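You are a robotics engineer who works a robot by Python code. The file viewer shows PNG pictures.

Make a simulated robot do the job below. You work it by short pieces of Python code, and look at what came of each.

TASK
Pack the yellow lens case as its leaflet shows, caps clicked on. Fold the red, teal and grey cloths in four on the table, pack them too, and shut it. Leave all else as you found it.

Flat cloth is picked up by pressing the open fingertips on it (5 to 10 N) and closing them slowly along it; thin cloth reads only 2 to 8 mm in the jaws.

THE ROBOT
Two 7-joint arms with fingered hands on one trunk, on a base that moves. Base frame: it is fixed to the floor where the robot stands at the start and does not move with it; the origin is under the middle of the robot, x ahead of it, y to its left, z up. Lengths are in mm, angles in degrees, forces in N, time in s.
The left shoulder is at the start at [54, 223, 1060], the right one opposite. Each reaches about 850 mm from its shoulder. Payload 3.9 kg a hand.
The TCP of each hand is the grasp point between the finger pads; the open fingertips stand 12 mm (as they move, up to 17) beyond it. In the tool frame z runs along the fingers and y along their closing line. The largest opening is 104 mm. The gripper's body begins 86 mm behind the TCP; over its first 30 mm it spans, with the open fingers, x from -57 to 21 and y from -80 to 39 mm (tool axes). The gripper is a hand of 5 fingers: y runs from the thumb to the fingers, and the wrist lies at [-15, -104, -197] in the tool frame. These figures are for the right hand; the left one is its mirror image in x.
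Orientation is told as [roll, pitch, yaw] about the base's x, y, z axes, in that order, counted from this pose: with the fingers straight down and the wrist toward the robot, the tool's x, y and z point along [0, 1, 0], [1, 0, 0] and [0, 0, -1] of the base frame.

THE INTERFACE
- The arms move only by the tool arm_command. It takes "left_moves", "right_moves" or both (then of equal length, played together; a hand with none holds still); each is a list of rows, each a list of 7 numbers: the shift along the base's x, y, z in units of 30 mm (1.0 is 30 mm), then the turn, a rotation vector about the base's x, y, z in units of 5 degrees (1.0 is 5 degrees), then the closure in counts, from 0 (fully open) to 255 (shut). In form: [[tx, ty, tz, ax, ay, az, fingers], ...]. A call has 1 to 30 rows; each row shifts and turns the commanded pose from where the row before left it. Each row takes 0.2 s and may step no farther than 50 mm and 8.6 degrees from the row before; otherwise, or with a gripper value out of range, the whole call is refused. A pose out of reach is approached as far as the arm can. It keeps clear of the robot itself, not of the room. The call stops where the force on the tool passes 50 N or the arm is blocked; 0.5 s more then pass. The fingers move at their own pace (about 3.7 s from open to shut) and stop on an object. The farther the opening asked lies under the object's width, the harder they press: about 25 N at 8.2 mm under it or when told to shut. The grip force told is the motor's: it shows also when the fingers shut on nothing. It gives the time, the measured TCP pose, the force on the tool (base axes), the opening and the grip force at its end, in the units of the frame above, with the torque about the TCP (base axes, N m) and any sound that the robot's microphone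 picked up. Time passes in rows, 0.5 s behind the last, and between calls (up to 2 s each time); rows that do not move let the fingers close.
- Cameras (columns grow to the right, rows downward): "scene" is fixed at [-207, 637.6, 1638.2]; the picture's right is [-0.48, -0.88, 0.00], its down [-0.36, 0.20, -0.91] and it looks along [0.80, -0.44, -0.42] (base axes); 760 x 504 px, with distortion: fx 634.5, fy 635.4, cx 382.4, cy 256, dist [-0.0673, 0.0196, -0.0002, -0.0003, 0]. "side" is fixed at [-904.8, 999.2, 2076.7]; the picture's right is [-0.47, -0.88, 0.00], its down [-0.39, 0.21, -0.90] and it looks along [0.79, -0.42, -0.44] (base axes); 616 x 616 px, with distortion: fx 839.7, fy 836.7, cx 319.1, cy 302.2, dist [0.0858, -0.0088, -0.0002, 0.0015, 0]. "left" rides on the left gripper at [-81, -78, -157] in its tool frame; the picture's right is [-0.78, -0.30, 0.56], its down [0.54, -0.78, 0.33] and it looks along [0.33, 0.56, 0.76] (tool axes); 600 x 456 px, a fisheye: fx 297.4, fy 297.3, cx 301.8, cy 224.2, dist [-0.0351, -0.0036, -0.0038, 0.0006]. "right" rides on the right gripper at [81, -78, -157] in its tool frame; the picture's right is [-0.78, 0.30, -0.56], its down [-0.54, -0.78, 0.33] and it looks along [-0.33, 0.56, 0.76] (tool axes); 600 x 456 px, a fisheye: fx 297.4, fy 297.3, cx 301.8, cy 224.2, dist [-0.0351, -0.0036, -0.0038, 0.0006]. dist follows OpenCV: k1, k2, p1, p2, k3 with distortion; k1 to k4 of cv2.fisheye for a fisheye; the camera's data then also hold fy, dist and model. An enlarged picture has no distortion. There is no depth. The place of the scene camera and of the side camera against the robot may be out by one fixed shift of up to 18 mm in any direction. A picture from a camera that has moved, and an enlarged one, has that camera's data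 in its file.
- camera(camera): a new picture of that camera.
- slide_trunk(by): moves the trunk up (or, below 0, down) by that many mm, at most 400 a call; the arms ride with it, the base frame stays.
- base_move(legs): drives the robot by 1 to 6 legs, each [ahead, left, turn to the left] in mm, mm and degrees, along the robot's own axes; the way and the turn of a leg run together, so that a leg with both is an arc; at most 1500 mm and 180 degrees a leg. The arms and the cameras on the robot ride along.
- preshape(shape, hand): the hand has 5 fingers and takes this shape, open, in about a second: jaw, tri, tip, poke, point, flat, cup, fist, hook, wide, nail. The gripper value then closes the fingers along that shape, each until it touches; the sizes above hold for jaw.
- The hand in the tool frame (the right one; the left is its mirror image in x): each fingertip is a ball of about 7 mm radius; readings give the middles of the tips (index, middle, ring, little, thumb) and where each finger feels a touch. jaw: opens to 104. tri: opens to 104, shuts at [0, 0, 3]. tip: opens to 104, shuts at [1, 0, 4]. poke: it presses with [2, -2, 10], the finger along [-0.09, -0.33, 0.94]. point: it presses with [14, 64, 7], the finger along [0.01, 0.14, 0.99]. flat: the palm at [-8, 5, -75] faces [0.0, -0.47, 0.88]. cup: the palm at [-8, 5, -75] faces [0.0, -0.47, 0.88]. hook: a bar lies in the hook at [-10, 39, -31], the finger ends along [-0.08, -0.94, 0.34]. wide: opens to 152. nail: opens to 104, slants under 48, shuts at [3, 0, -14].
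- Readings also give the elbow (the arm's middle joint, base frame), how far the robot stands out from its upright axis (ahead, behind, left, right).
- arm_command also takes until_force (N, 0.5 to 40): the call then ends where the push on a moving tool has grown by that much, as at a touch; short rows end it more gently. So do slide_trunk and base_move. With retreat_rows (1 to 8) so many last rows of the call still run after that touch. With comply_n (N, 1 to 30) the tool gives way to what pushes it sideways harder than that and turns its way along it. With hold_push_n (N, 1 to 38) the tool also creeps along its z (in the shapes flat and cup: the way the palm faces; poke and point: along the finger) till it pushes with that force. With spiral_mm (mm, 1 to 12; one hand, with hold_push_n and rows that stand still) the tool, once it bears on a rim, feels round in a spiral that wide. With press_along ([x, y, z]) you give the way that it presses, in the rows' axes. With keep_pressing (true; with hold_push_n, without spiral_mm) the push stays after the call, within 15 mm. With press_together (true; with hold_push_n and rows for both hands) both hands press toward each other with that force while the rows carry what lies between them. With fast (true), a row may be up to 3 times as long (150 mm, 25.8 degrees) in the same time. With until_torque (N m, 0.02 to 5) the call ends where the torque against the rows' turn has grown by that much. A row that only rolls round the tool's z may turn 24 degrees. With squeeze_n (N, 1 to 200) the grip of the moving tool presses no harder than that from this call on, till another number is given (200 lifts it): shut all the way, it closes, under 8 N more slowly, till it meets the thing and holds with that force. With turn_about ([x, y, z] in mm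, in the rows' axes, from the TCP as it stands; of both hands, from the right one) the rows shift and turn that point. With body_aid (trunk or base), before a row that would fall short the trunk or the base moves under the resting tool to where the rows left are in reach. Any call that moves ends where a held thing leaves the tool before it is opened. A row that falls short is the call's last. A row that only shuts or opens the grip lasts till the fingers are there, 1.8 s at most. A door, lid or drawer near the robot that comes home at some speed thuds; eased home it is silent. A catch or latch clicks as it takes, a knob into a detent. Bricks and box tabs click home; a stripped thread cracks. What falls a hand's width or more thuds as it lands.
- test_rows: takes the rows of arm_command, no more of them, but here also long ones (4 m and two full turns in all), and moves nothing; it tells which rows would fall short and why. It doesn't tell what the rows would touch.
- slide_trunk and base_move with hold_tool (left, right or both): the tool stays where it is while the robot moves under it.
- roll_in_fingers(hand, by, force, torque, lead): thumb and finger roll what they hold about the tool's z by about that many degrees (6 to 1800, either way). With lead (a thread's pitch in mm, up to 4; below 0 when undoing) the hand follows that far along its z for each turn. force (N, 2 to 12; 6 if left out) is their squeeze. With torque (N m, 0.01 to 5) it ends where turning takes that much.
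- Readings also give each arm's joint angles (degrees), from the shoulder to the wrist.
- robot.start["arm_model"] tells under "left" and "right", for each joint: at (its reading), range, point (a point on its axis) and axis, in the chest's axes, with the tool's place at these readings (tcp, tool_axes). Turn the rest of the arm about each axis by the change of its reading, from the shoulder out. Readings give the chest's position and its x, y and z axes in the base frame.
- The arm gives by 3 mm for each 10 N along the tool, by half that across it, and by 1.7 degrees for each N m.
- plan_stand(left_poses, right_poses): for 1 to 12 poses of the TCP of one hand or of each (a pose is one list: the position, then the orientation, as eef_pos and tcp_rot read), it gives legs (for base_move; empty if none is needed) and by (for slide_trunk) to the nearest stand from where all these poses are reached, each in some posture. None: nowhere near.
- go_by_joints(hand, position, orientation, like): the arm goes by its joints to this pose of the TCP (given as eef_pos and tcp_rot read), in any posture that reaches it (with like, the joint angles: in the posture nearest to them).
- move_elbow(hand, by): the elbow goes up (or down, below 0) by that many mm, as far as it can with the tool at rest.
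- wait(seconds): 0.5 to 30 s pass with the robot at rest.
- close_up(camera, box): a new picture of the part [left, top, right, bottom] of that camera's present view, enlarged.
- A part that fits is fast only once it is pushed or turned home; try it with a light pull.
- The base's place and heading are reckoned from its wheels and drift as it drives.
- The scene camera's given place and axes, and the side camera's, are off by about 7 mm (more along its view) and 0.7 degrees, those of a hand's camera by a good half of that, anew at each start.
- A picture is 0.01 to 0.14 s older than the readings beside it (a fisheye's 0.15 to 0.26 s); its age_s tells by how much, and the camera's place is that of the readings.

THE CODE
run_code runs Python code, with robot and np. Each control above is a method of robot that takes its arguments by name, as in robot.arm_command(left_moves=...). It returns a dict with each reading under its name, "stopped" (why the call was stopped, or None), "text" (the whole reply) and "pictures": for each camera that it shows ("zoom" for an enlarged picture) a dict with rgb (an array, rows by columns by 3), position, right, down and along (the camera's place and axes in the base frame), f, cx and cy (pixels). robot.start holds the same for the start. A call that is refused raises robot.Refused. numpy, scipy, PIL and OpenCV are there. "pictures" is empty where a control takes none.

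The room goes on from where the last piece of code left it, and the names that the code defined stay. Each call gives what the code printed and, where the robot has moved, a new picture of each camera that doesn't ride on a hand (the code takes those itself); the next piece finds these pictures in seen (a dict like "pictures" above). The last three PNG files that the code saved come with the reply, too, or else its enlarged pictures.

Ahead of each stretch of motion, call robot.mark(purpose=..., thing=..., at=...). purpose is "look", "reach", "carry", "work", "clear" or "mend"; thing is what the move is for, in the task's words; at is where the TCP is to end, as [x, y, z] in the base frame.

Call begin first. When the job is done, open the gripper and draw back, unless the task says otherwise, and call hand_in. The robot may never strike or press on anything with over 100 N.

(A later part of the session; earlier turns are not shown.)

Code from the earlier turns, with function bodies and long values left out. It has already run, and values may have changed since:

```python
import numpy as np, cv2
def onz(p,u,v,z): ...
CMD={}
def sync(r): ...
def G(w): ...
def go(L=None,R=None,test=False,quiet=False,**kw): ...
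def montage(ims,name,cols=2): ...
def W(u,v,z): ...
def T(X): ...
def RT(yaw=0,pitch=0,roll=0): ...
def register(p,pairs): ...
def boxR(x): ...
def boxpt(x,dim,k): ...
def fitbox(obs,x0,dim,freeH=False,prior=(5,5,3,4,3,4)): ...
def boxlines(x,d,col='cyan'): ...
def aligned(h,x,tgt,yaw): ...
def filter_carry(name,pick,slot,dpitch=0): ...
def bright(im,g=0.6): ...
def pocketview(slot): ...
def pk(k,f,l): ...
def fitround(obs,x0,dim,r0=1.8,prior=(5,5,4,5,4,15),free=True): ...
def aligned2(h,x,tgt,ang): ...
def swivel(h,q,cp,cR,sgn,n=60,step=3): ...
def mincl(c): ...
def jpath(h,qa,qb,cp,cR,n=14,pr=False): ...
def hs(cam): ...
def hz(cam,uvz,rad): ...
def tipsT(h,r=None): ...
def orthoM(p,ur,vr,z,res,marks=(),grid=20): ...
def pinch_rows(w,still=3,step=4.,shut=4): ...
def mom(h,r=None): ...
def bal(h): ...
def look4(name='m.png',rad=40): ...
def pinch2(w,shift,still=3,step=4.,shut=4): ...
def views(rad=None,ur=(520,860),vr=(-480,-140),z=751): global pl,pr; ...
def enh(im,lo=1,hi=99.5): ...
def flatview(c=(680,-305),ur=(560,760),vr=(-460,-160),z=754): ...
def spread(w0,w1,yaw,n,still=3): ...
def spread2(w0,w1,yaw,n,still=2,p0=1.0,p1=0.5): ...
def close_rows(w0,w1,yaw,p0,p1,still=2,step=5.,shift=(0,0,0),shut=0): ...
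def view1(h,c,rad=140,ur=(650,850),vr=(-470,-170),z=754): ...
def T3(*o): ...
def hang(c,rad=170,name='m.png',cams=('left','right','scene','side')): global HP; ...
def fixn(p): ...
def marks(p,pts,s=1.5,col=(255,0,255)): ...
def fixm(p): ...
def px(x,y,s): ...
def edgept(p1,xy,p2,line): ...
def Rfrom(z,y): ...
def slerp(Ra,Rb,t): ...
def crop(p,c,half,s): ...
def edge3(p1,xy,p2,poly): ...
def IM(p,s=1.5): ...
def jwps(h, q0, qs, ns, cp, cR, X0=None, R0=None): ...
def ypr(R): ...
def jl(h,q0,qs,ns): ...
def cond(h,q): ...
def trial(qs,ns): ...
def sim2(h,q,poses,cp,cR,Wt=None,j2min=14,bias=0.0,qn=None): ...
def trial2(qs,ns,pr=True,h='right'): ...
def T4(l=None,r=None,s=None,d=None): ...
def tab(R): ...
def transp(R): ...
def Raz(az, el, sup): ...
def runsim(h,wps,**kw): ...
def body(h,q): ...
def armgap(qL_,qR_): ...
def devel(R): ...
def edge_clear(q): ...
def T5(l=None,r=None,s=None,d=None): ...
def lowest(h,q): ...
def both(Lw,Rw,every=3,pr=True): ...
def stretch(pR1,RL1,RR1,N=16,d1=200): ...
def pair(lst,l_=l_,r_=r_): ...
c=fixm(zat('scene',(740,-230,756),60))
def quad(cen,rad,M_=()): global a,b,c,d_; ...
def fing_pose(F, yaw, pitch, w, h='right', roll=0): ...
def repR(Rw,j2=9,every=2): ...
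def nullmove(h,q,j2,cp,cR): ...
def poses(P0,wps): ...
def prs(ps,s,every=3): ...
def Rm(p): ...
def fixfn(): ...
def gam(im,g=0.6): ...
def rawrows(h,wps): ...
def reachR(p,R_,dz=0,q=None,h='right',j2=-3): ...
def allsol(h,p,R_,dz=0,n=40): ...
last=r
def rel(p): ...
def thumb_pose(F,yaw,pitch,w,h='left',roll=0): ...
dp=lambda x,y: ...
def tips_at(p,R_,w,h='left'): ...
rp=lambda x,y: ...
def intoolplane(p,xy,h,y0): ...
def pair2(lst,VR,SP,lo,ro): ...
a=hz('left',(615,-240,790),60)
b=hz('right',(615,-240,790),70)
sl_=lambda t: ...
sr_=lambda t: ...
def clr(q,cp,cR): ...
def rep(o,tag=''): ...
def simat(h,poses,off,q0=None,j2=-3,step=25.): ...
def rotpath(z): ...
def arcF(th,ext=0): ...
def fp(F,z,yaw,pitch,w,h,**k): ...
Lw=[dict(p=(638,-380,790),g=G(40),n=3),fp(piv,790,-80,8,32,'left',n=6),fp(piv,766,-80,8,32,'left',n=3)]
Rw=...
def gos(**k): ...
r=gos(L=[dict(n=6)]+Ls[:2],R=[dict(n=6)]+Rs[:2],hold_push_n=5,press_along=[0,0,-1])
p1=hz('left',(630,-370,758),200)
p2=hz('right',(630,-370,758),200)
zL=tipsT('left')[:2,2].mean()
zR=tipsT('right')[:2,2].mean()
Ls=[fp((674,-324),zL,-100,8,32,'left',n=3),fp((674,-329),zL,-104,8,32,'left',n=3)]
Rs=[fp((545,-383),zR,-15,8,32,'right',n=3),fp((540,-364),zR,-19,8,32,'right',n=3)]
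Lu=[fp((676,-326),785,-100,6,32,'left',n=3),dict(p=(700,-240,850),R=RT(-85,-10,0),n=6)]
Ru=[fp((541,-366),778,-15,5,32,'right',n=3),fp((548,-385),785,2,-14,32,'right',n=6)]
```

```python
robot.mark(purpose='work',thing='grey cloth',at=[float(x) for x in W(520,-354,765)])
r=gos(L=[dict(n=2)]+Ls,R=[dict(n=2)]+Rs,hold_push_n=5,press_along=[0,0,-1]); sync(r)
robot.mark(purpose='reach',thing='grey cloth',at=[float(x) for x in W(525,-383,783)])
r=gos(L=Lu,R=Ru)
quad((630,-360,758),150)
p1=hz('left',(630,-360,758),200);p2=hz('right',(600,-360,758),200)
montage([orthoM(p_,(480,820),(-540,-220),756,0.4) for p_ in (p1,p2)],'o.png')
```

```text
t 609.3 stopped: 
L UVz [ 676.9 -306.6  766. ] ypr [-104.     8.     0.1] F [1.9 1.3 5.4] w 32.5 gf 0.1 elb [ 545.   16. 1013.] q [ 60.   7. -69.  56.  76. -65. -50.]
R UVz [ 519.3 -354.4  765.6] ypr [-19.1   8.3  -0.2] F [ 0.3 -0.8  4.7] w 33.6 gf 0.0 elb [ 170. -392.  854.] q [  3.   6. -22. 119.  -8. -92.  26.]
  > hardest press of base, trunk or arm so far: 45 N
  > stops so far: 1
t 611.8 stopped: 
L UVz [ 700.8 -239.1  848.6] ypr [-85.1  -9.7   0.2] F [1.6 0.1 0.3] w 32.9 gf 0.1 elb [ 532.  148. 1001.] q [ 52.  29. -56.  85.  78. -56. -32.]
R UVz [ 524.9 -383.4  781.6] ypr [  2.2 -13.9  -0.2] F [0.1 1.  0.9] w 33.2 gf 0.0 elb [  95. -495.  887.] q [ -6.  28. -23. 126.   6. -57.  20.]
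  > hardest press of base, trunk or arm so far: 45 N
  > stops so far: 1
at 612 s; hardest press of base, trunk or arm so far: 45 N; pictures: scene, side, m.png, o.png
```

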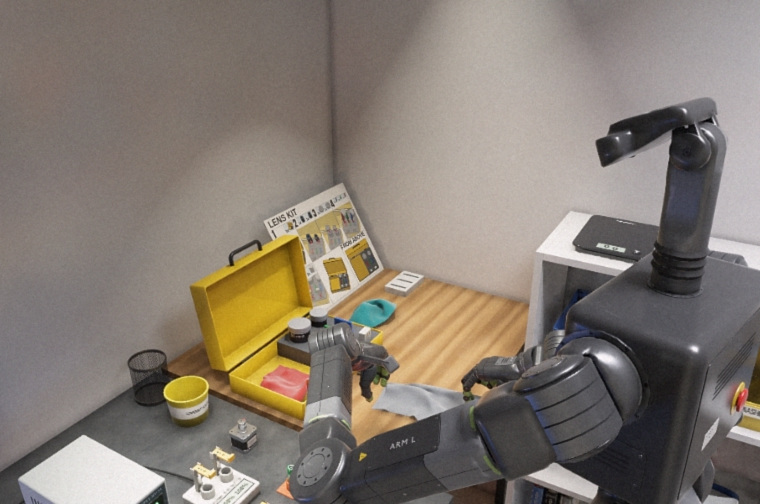

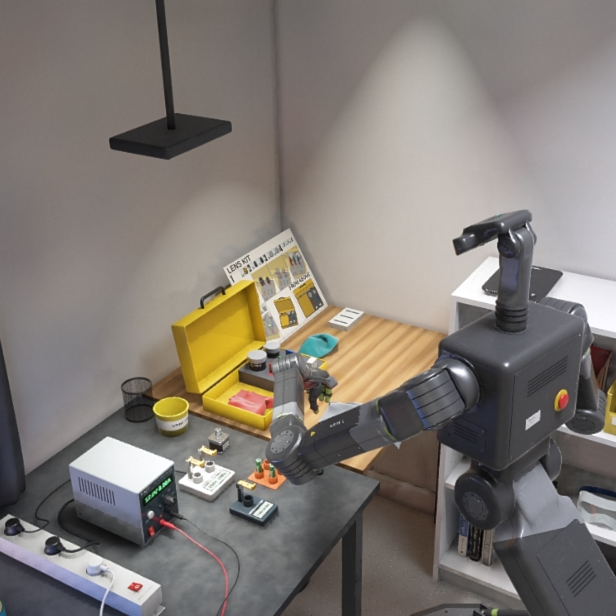

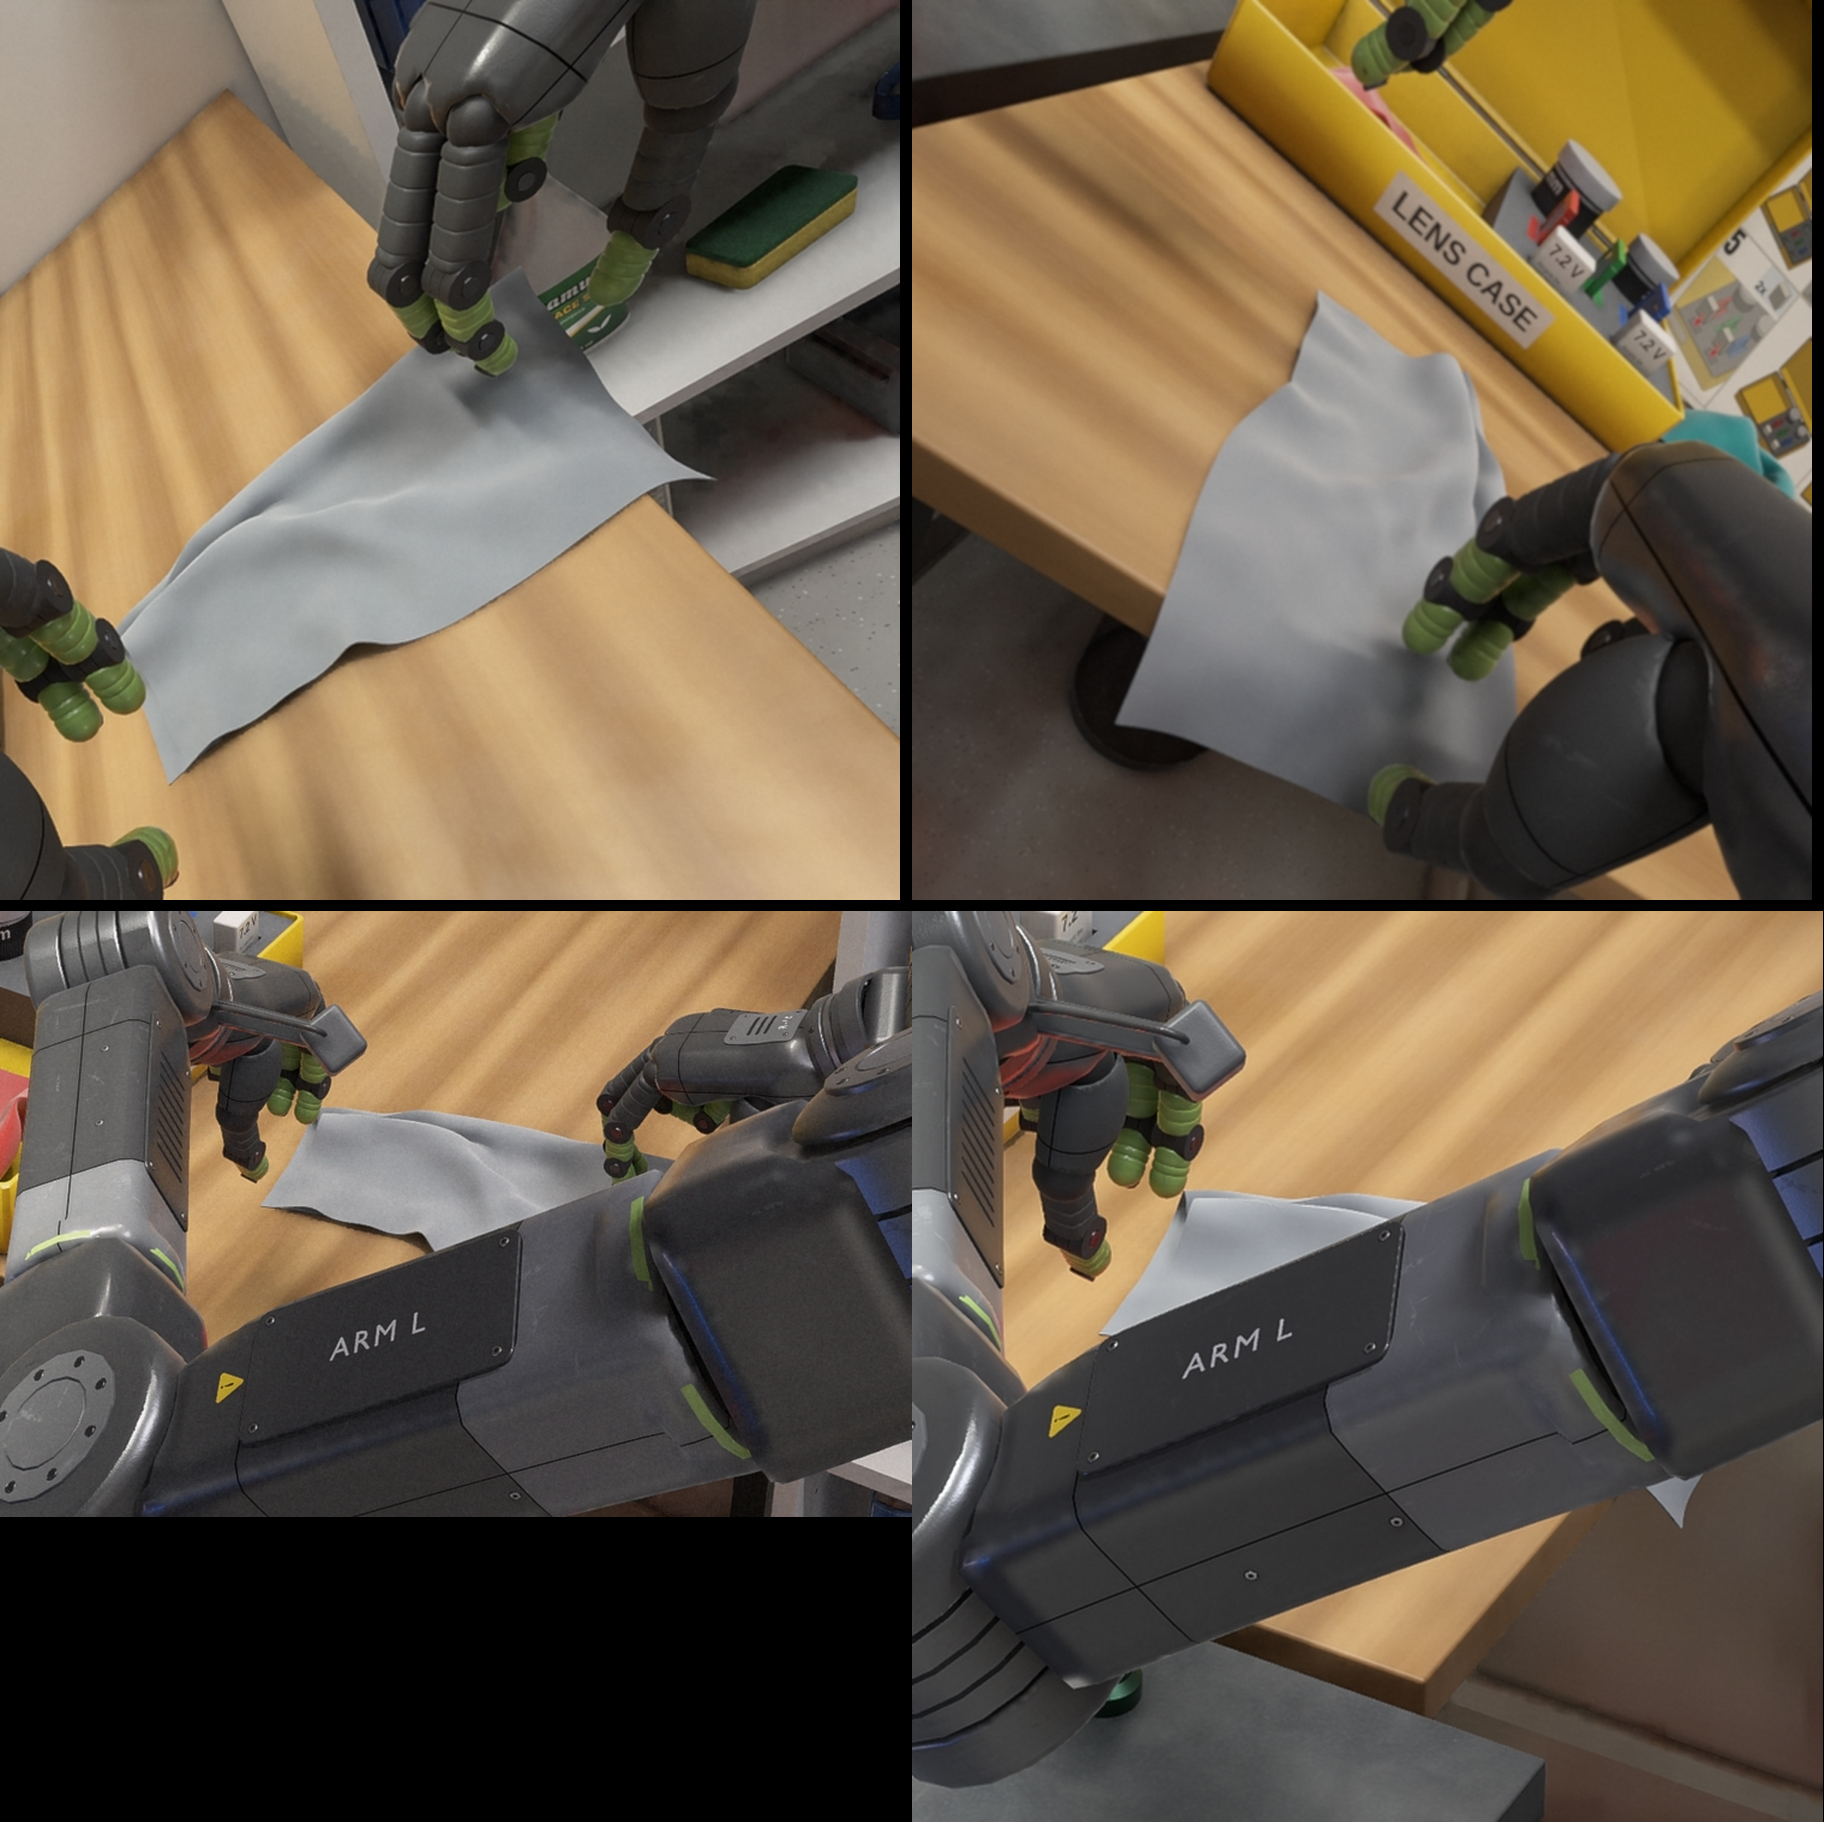

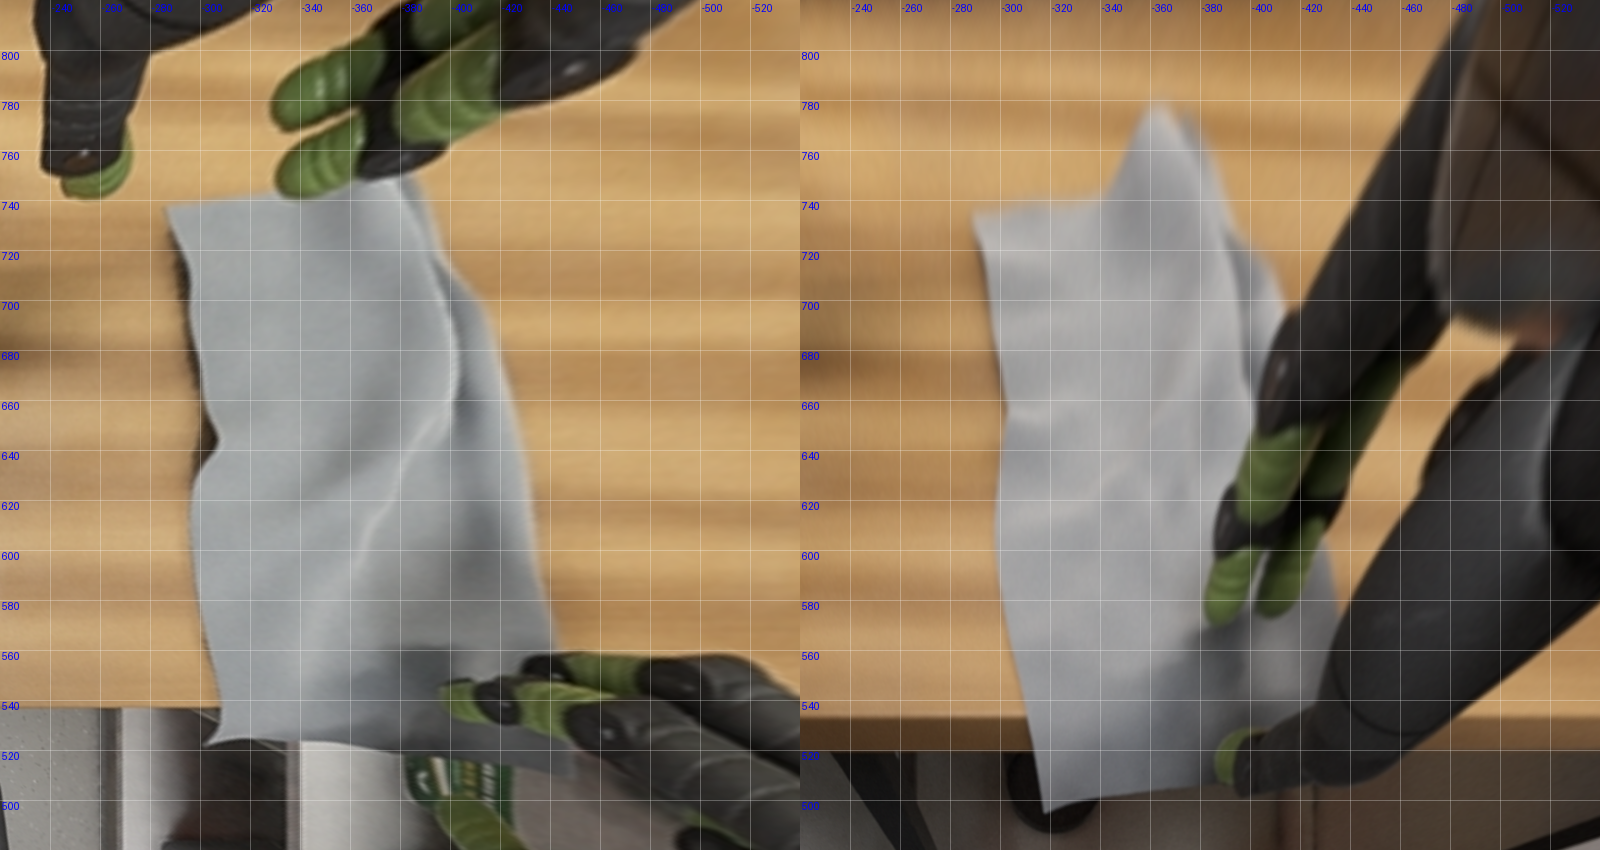

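```python
print('OR',T5(l=(717,480),r=(1114,723)))
polyL=[px(x,y,1.5) for x,y in [(717,480),(690,468),(660,446),(630,416),(605,386),(580,350),(550,312),(521,265)]]
for q_ in [(1170,733),(1240,765),(1300,791),(1370,818)]:
    print(q_,edge3(b,px(q_[0]-912,q_[1],1.5),a,polyL))
print('SR on z755',T(onz(a,*px(521,265,1.5),755)),T(onz(a,*px(521,265,1.5),748)))
print('OL',T5(l=(170,785),r=(1319,290),s=(262,1207)),'WL',T5(r=(1447,353),s=(318,1118)))
print(tipsT('right'))
```

```text
OR (array([ 510.4, -319.4,  726.8]), [0.4, 0.4])
(1170, 733) (array([ 514.5, -333.8,  729.7]), 0.0)
(1240, 765) (array([ 515.3, -355.5,  731.7]), 0.1)
(1300, 791) (array([ 515. , -374.1,  736.2]), 0.1)
(1370, 818) (array([ 513.9, -394.9,  744.4]), 0.1)
SR on z755 [ 507.8 -450.3  755. ] [ 504.7 -459.4  748. ]
OL (array([ 737.3, -287.5,  751.8]), [1.8, 2.5, 3.5]) WL (array([ 736.1, -353.1,  772.3]), [1.0, 1.0])
[[ 547.9 -373.2  782.9]
 [ 548.8 -390.9  784.2]
 [ 505.4 -408.4  833.5]
 [ 502.9 -420.3  840.2]
 [ 502.1 -384.8  773. ]]
at 612 s; hardest press of base, trunk or arm so far: 45 N; pictures: none, as the robot has not moved
```

```python
def tp(Tc,V_,yaw,pitch,w,h='right',**k):
    p_,R_=thumb_pose((Tc[0],V_,Tc[1]),yaw,pitch,w,h); return dict(p=p_,R=R_,g=G(w),**k)
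VG=-378; yg=4
Rw=[tp((497,748),VG-3,yg,-32,48,n=3),tp((500,722),VG-1,yg,-50,54,n=4),tp((518,720),VG,yg,-50,54,n=3)]
Rc=[tp((520,732),VG,yg,-50,32,n=4),tp((521.5,742),VG,yg,-50,15,n=4),tp((523,748.5),VG,yg,-50,0,n=4)]
Rf=[dict(p=(536,-376,797),R=RT(5,-38,0),n=4),dict(p=(568,-371,834),R=RT(6,-22,0),n=3),dict(p=(620,-363,851),R=RT(7,-4,0),n=3),dict(p=(666,-356,840),R=RT(8,10,0),n=3),dict(p=(700,-351,810),R=RT(8,21,0),n=3),dict(p=(716,-349,785),R=RT(8,27,0),n=3)]
Lw=[dict(p=(670,-125,900),R=RT(-70,-18,0),n=10)]
_=both(Lw,Rw+Rc+Rf,3)
t=go(R=Rw+[dict(w,n=1) for w in Rc]+Rf[:5],test=True)
```

```text
2 L [ 691 -206  865] [ 49  36 -54  94  77 -53 -27] R [ 522 -379  767] [-19  25 -19 119  -5 -23  21] elbR [  33 -467  893] d 262 211 shelf 108 err 0.00 0.00
5 L [ 682 -171  880] [ 45  44 -51 103  76 -49 -21] R [ 520 -378  754] [-24  17 -13 109 -11   2  20] elbR [  13 -421  888] d 291 242 shelf 154 err 0.00 0.00
8 L [ 673 -137  895] [ 40  51 -47 110  75 -45 -16] R [ 532 -377  749] [-22  14 -12 104 -11  10  19] elbR [  24 -408  881] d 315 266 shelf 167 err 0.00 0.00
11 L [ 670 -125  900] [ 39  54 -46 112  75 -44 -15] R [ 535 -377  750] [-21  14 -13 104 -11  10  19] elbR [  27 -408  880] d 323 274 shelf 167 err 0.00 0.00
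14 L [ 670 -125  900] [ 39  54 -46 112  75 -44 -15] R [ 531 -377  752] [-22  15 -12 105 -11  10  19] elbR [  23 -409  882] d 323 274 shelf 166 err 0.00 0.00
17 L [ 670 -125  900] [ 39  54 -46 112  75 -44 -15] R [ 529 -378  755] [-23  15 -12 105 -11   9  19] elbR [  20 -410  883] d 324 275 shelf 165 err 0.00 0.00
20 L [ 670 -125  900] [ 39  54 -46 112  75 -44 -15] R [ 526 -378  756] [-23  15 -12 106 -11  10  19] elbR [  18 -410  884] d 325 276 shelf 165 err 0.00 0.00
23 L [ 670 -125  900] [ 39  54 -46 112  75 -44 -15] R [ 531 -377  776] [-22  20 -15 114 -10  -5  21] elbR [  22 -437  888] d 313 264 shelf 138 err 0.00 0.00
26 L [ 670 -125  900] [ 39  54 -46 112  75 -44 -15] R [ 547 -374  809] [-12  28 -21 124  -2 -31  22] elbR [  64 -489  890] d 293 242 shelf 86 err 0.00 0.00
29 L [ 670 -125  900] [ 39  54 -46 112  75 -44 -15] R [ 585 -368  840] [ 10  27 -28 123  14 -64  20] elbR [ 175 -515  890] d 265 212 shelf 60 err 0.00 0.00
32 L [ 670 -125  900] [ 39  54 -46 112  75 -44 -15] R [ 635 -361  847] [ 31  19 -32 107  24 -84  16] elbR [ 286 -498  913] d 244 173 shelf 77 err 0.00 0.00
35 L [ 670 -125  900] [ 39  54 -46 112  75 -44 -15] R [ 677 -354  830] [ 43  11 -35  85  27 -90  12] elbR [ 355 -470  946] d 240 133 shelf 105 err 0.00 0.00
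38 L [ 670 -125  900] [ 39  54 -46 112  75 -44 -15] R [ 705 -350  802] [ 51   4 -37  63  28 -88   8] elbR [ 398 -440  977] d 248 115 shelf 135 err 0.00 0.00
40 L [ 670 -125  900] [ 39  54 -46 112  75 -44 -15] R [ 716 -349  785] [ 55   0 -38  50  29 -85   5] elbR [ 417 -422  997] d 256 109 shelf 153 err 0.00 0.00
29 rows: every row is in reach
right fingertips at the last pose, as now bent (base frame): [[794.0, 80.0, 796.0], [806.0, 67.0, 796.0], [810.0, 50.0, 862.0], [818.0, 42.0, 869.0], [766.0, 45.0, 814.0]]
at 612 s; hardest press of base, trunk or arm so far: 45 N; pictures: scene, side
```

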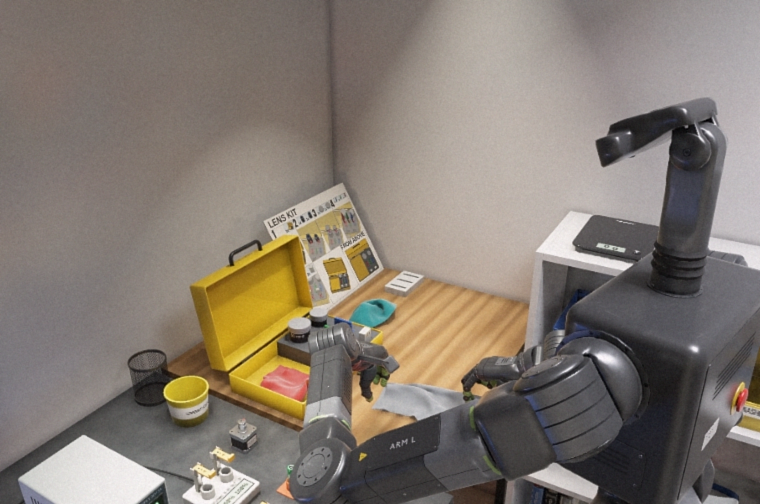

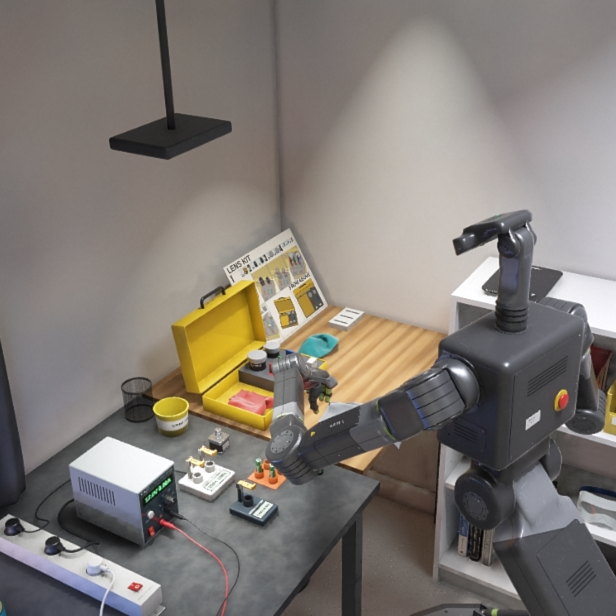

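```python
robot.mark(purpose='reach',thing='grey cloth',at=[float(x) for x in W(536,-377,749)])
Lw=[dict(p=(670,-135,890),R=RT(-72,-18,0),n=10)]
r=gos(L=Lw,R=Rw)
print(tipsT('right')[[0,1,4]])
quad((535,-375,748),70)
```

```text
t 614.9 stopped: 
L UVz [ 670.2 -135.2  888.4] ypr [-72.3 -17.6   0.3] F [1.4 0.3 0.3] w 32.9 gf 0.1 elb [ 471.  273. 1020.] q [ 40.  52. -48. 110.  75. -44. -18.]
R UVz [ 537.7 -376.6  745.8] ypr [  4.2 -50.1  -0.3] F [0.2 0.5 0.9] w 52.8 gf 0.1 elb [  31. -407.  879.] q [-21.  14. -12. 103. -11.  10.  19.]
  > hardest press of base, trunk or arm so far: 45 N
  > stops so far: 1
[[ 562.  -365.5  769.2]
 [ 563.3 -383.6  769.7]
 [ 517.3 -378.5  717.7]]
at 615 s; hardest press of base, trunk or arm so far: 45 N; pictures: scene, side, m.png
```

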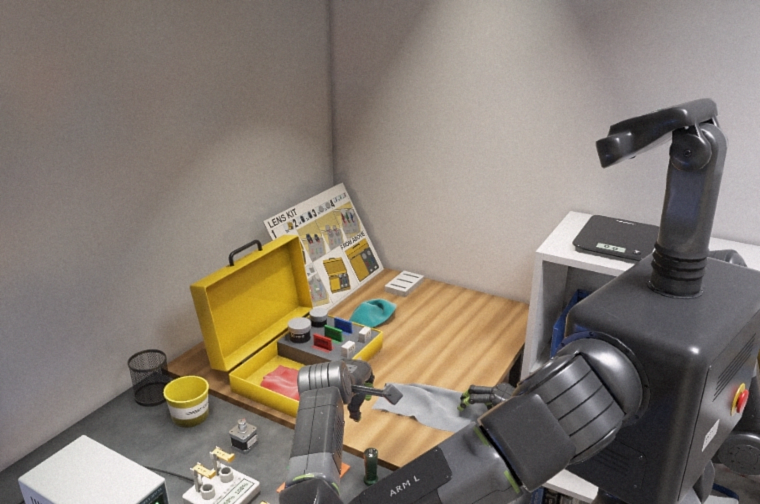

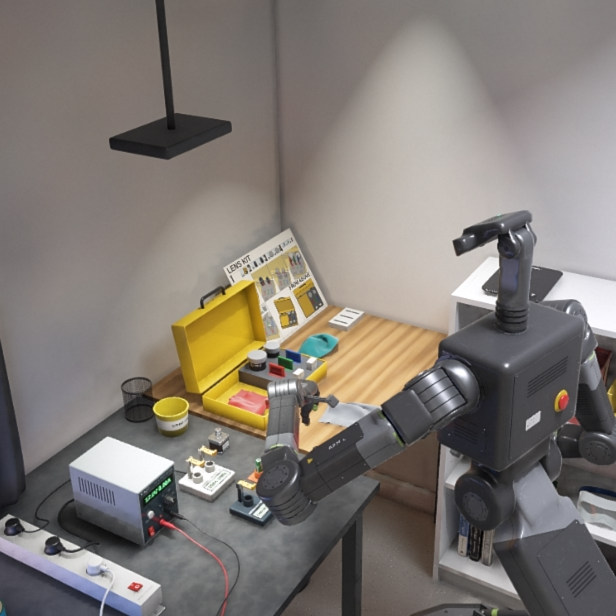

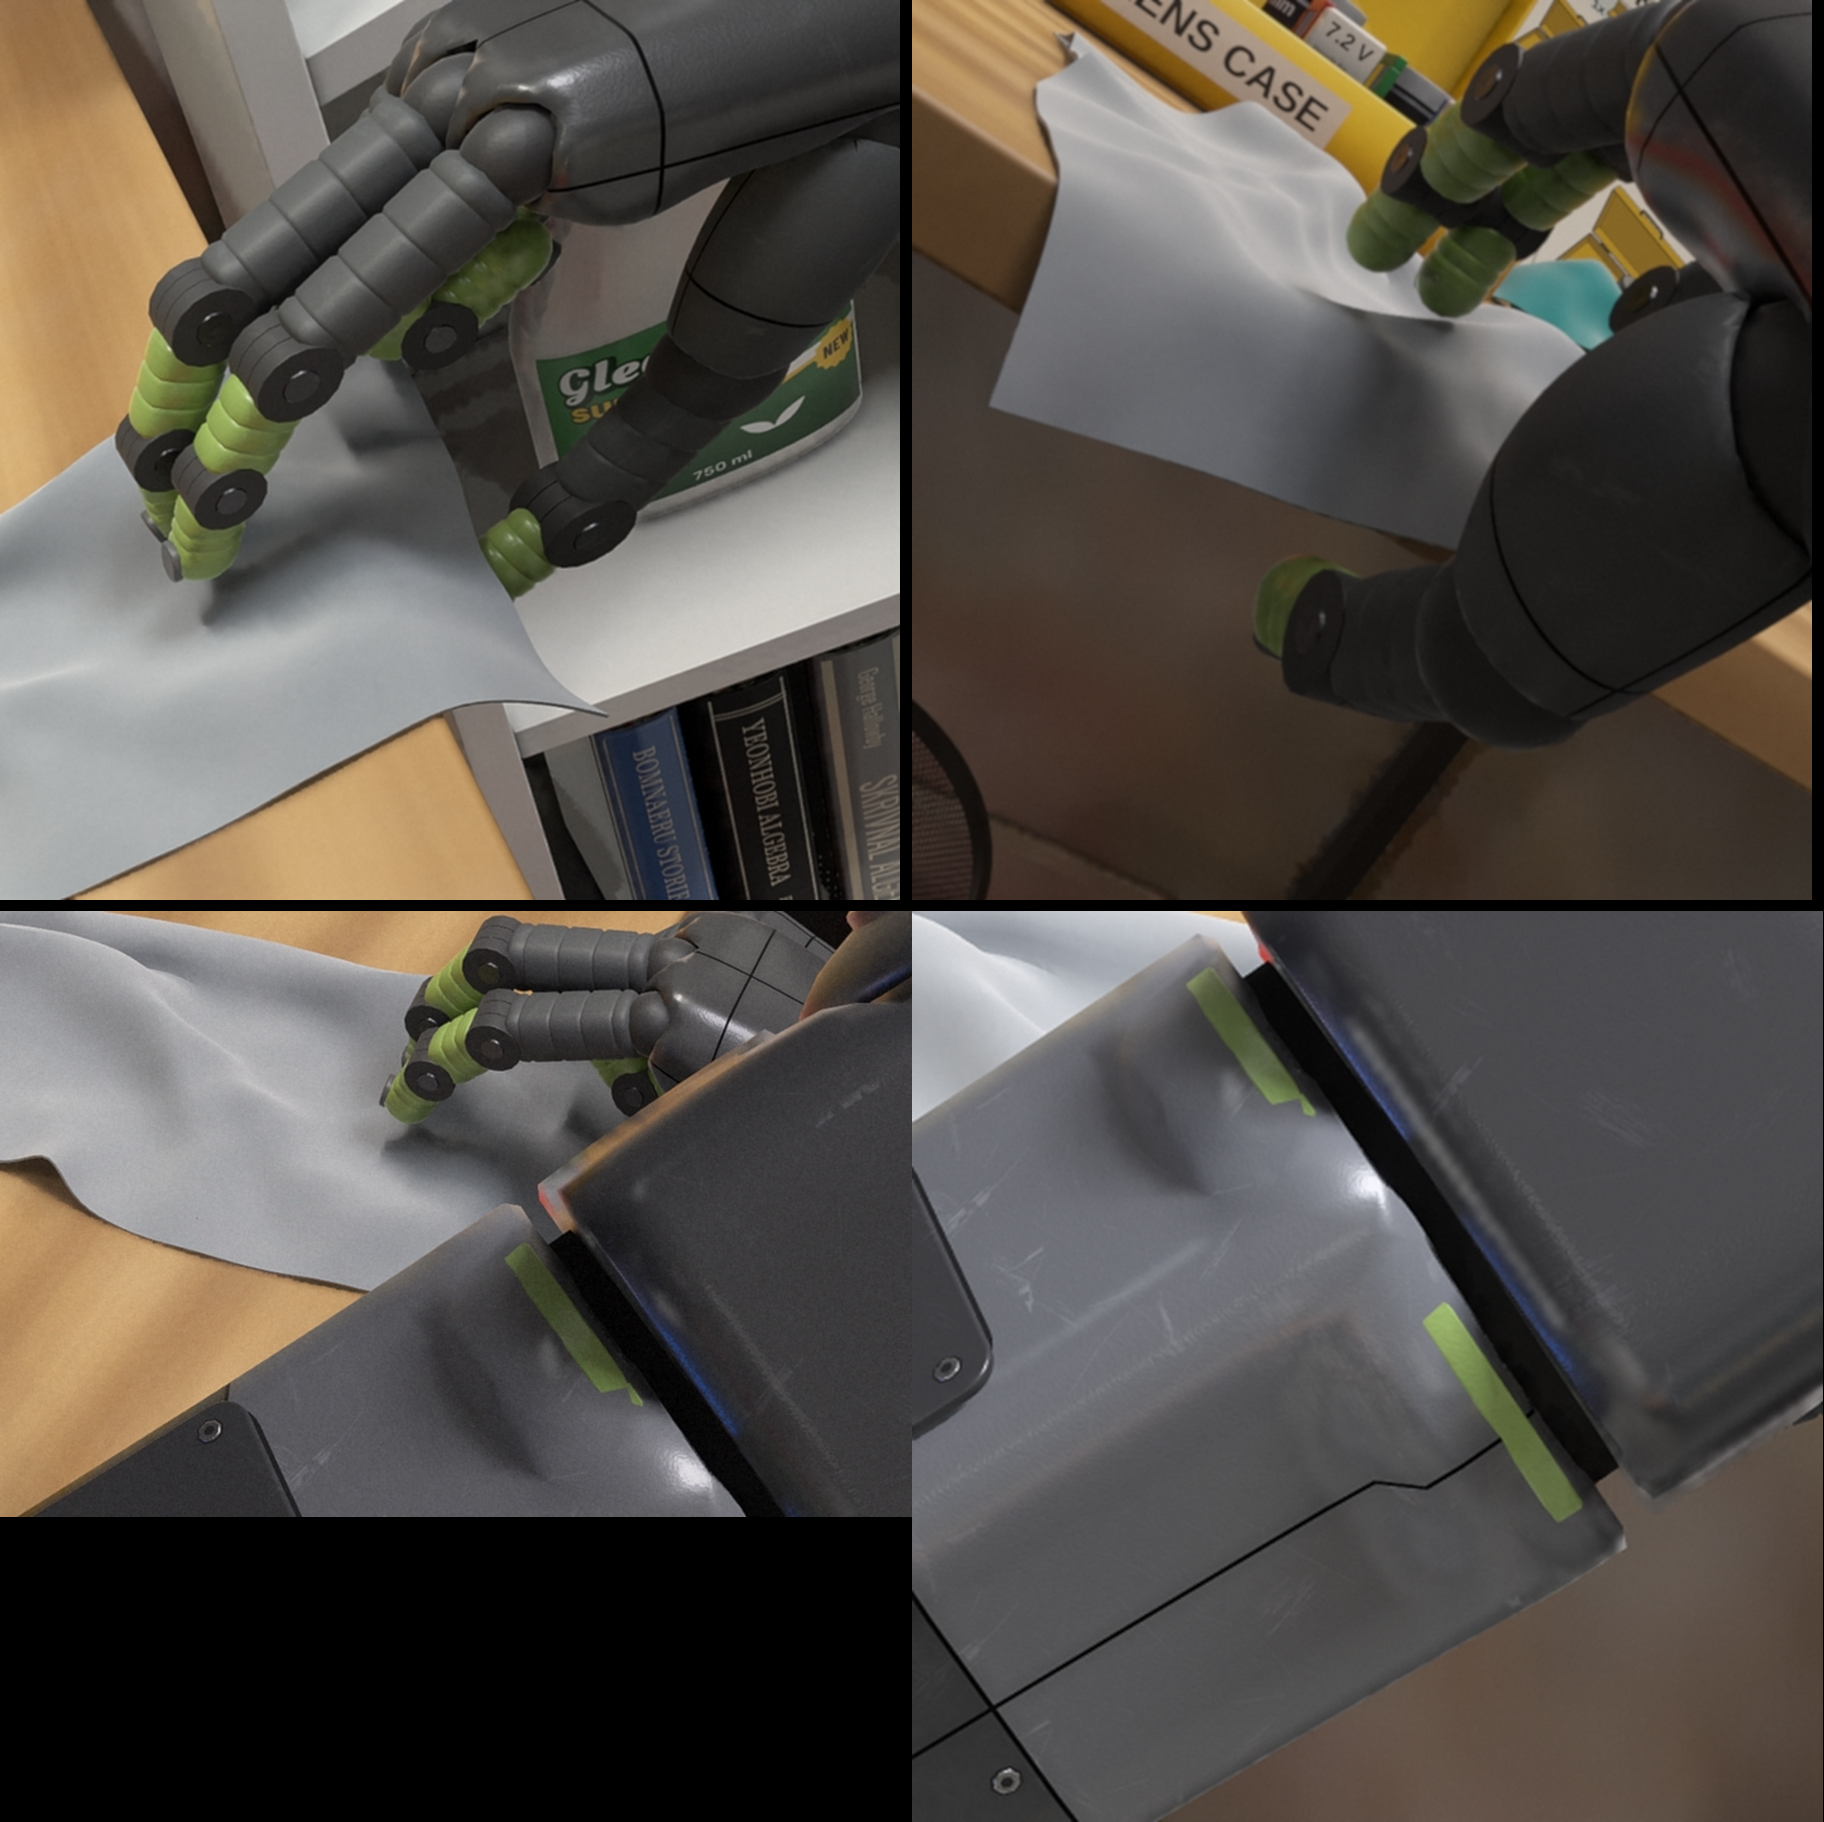

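```python
Rc=[tp((523,731),VG,yg,-50,34,n=4),tp((524,742),VG,yg,-50,16,n=4),tp((523,750.5),VG,yg,-50,0,n=4)]
Rc[-1]['g']=255
robot.mark(purpose='work',thing='grey cloth',at=[float(x) for x in W(*Rc[-1]['p'])])
r=gos(R=Rc+[dict(n=2,g=255)],squeeze_n=8)
print(tipsT('right')[[0,1,4]],last['right_fingertips'])
quad((535,-375,755),70)
```

```text
t 618.6 stopped: 
R UVz [ 524.6 -378.4  755.9] ypr [  4.2 -50.1  -0.3] F [0.4 0.1 1.6] w 9.1 gf 7.9 elb [  17. -409.  886.] q [-24.  15. -12. 106. -11.  10.  19.]
  > hardest press of base, trunk or arm so far: 45 N
  > stops so far: 1
[[ 531.4 -369.4  760.3]
 [ 531.8 -385.7  761.1]
 [ 520.5 -377.6  749.9]] [[8.4, 8.1, 2.8], [-7.8, 8.3, 1.8], [-25.5, -5.4, -64.8], [-36.1, -5.7, -71.2], [1.1, -7.2, 0.8]]
at 619 s; hardest press of base, trunk or arm so far: 45 N; pictures: scene, side, m.png
```

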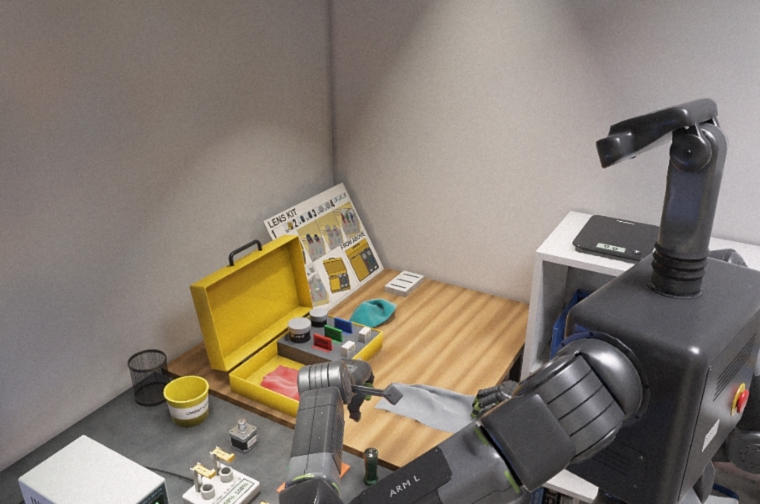

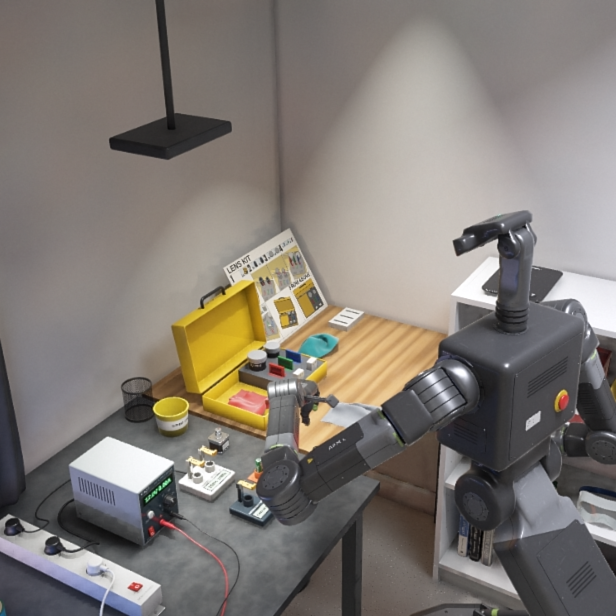

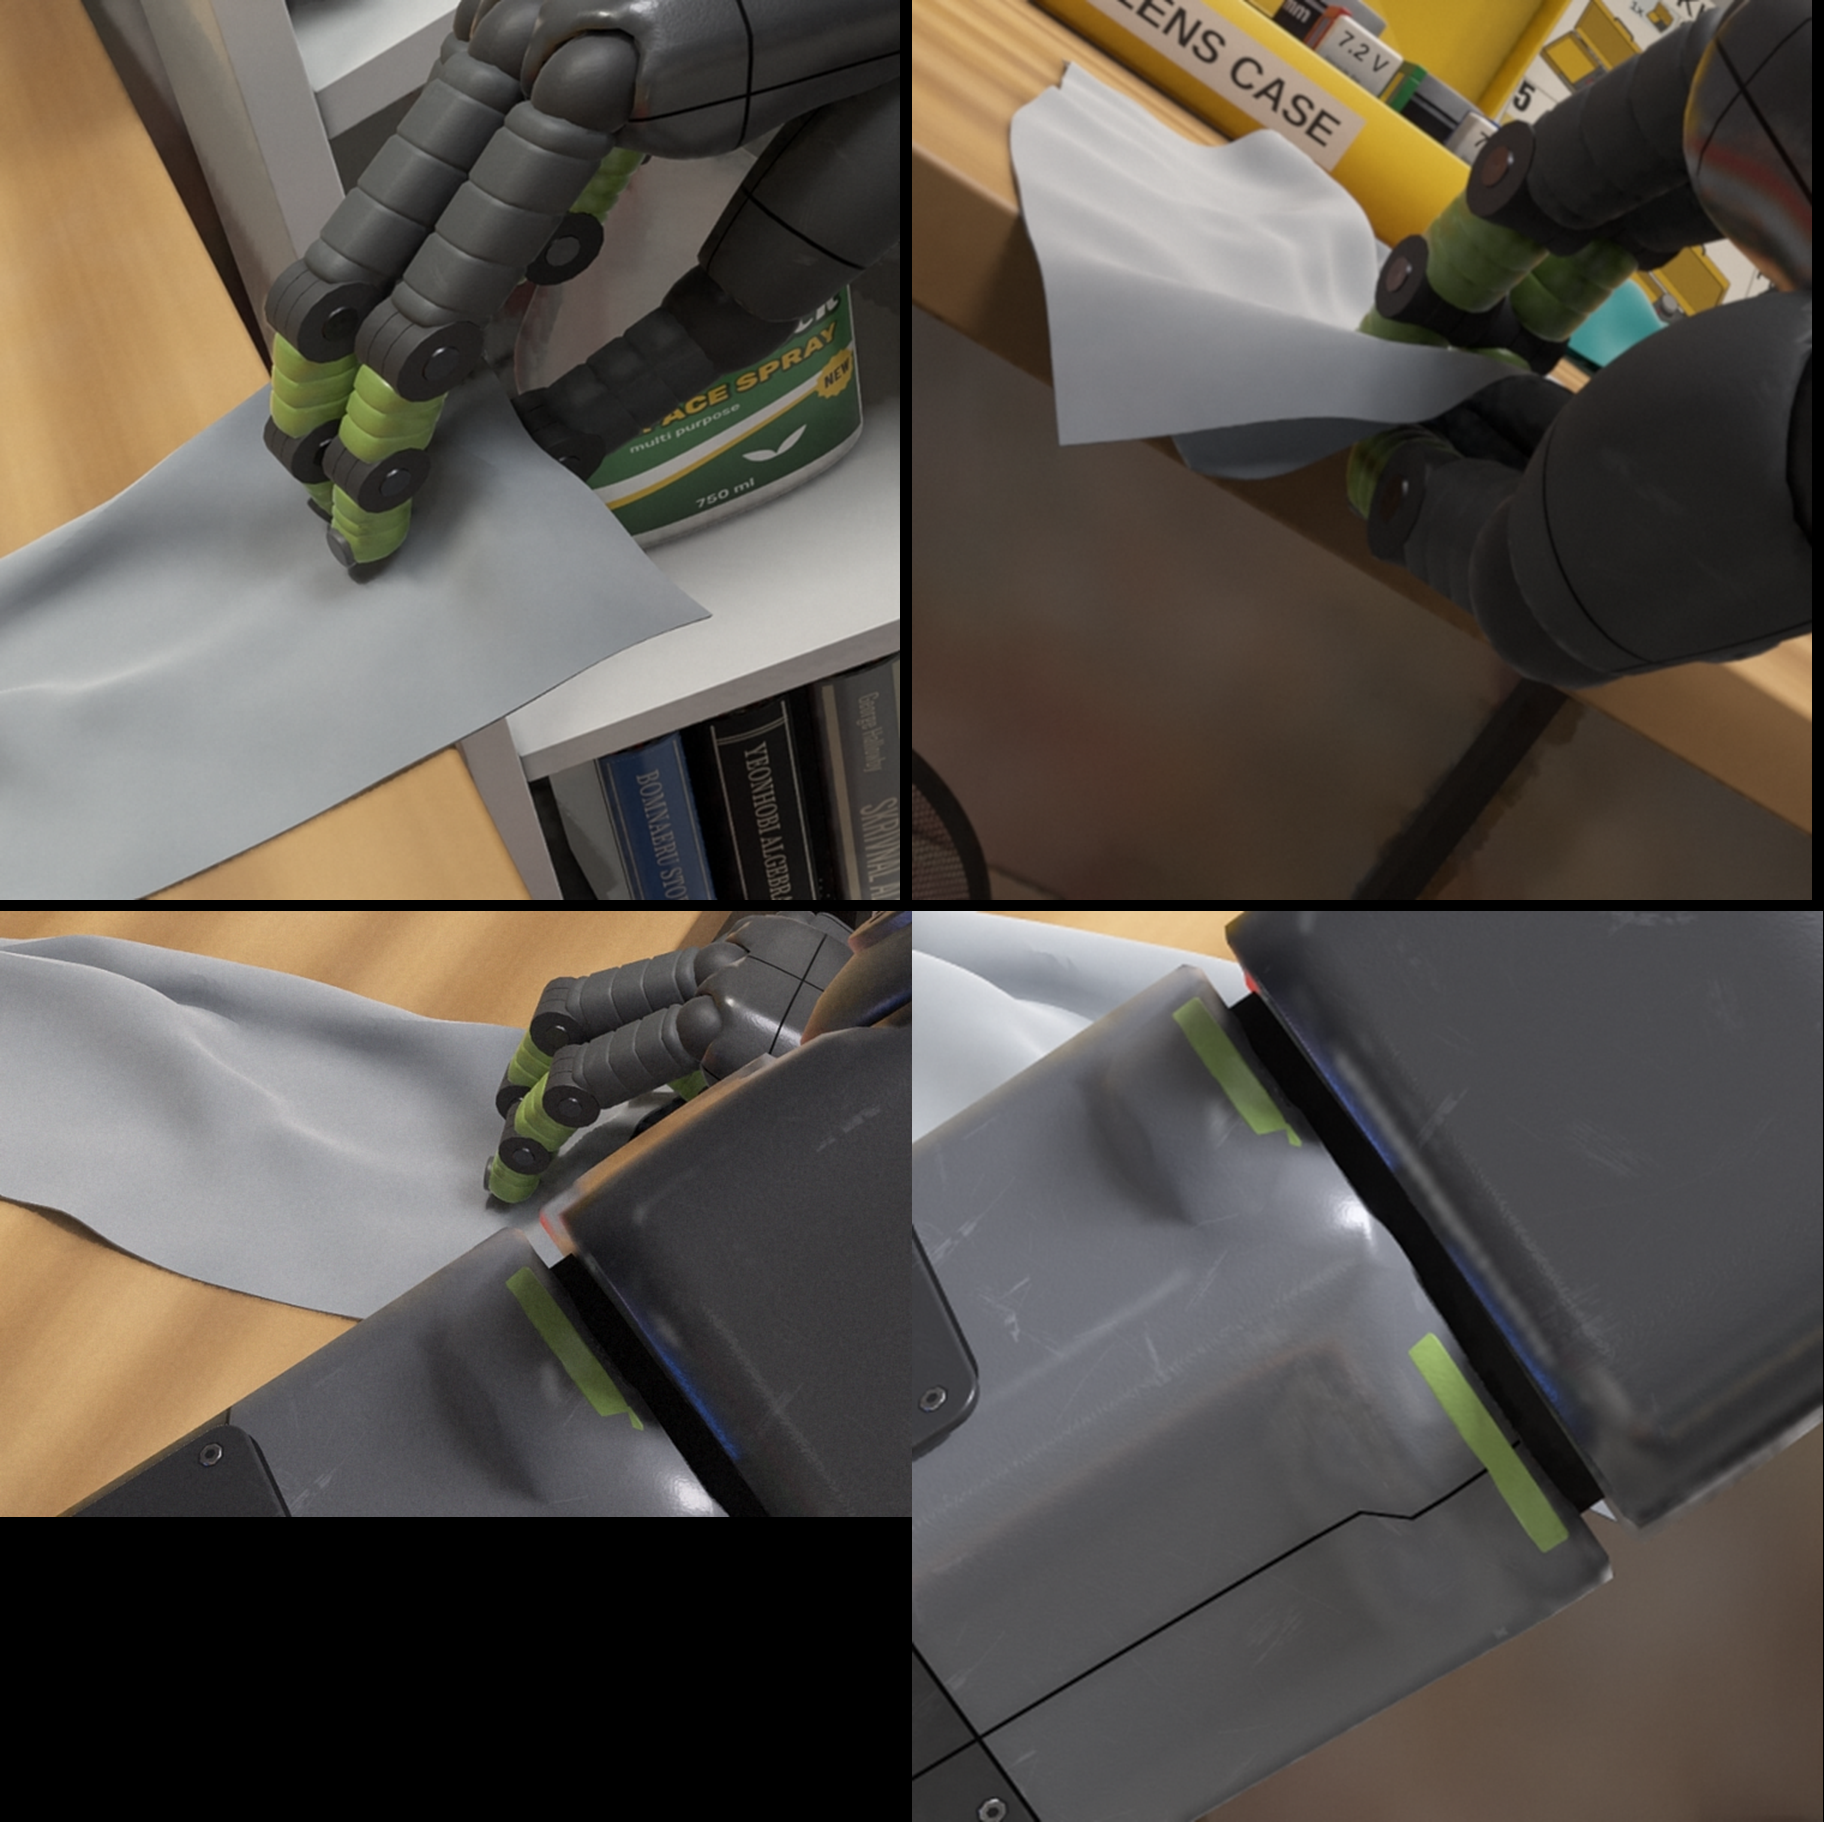

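```python
print('OR top',T5(l=(711,616),r=(1059,444)))
polyL=[px(x,y,1.5) for x,y in [(711,616),(660,565),(620,520),(585,480),(545,450),(520,410),(500,380)]]
for q_ in [(1200,430),(1300,418),(1400,420),(1460,405)]:
    print(q_,edge3(b,px(q_[0]-912,q_[1],1.5),a,polyL))
quad((640,-350,758),150)
p1=hz('left',(630,-360,758),200)
montage([orthoM(p_,(480,820),(-540,-220),756,0.4) for p_ in (p1,c)],'o.png')
```

```text
OR top (array([ 490.2, -328.1,  741. ]), [0.9, 0.9])
(1200, 430) (array([ 494.6, -342.9,  750.7]), 0.1)
(1300, 418) (array([ 497.6, -353.6,  758.2]), 0.0)
(1400, 420) (array([ 501.7, -366.7,  764.3]), 0.0)
(1460, 405) (array([ 502.7, -373. ,  770.4]), 0.0)
at 619 s; hardest press of base, trunk or arm so far: 45 N; pictures: m.png, o.png
```

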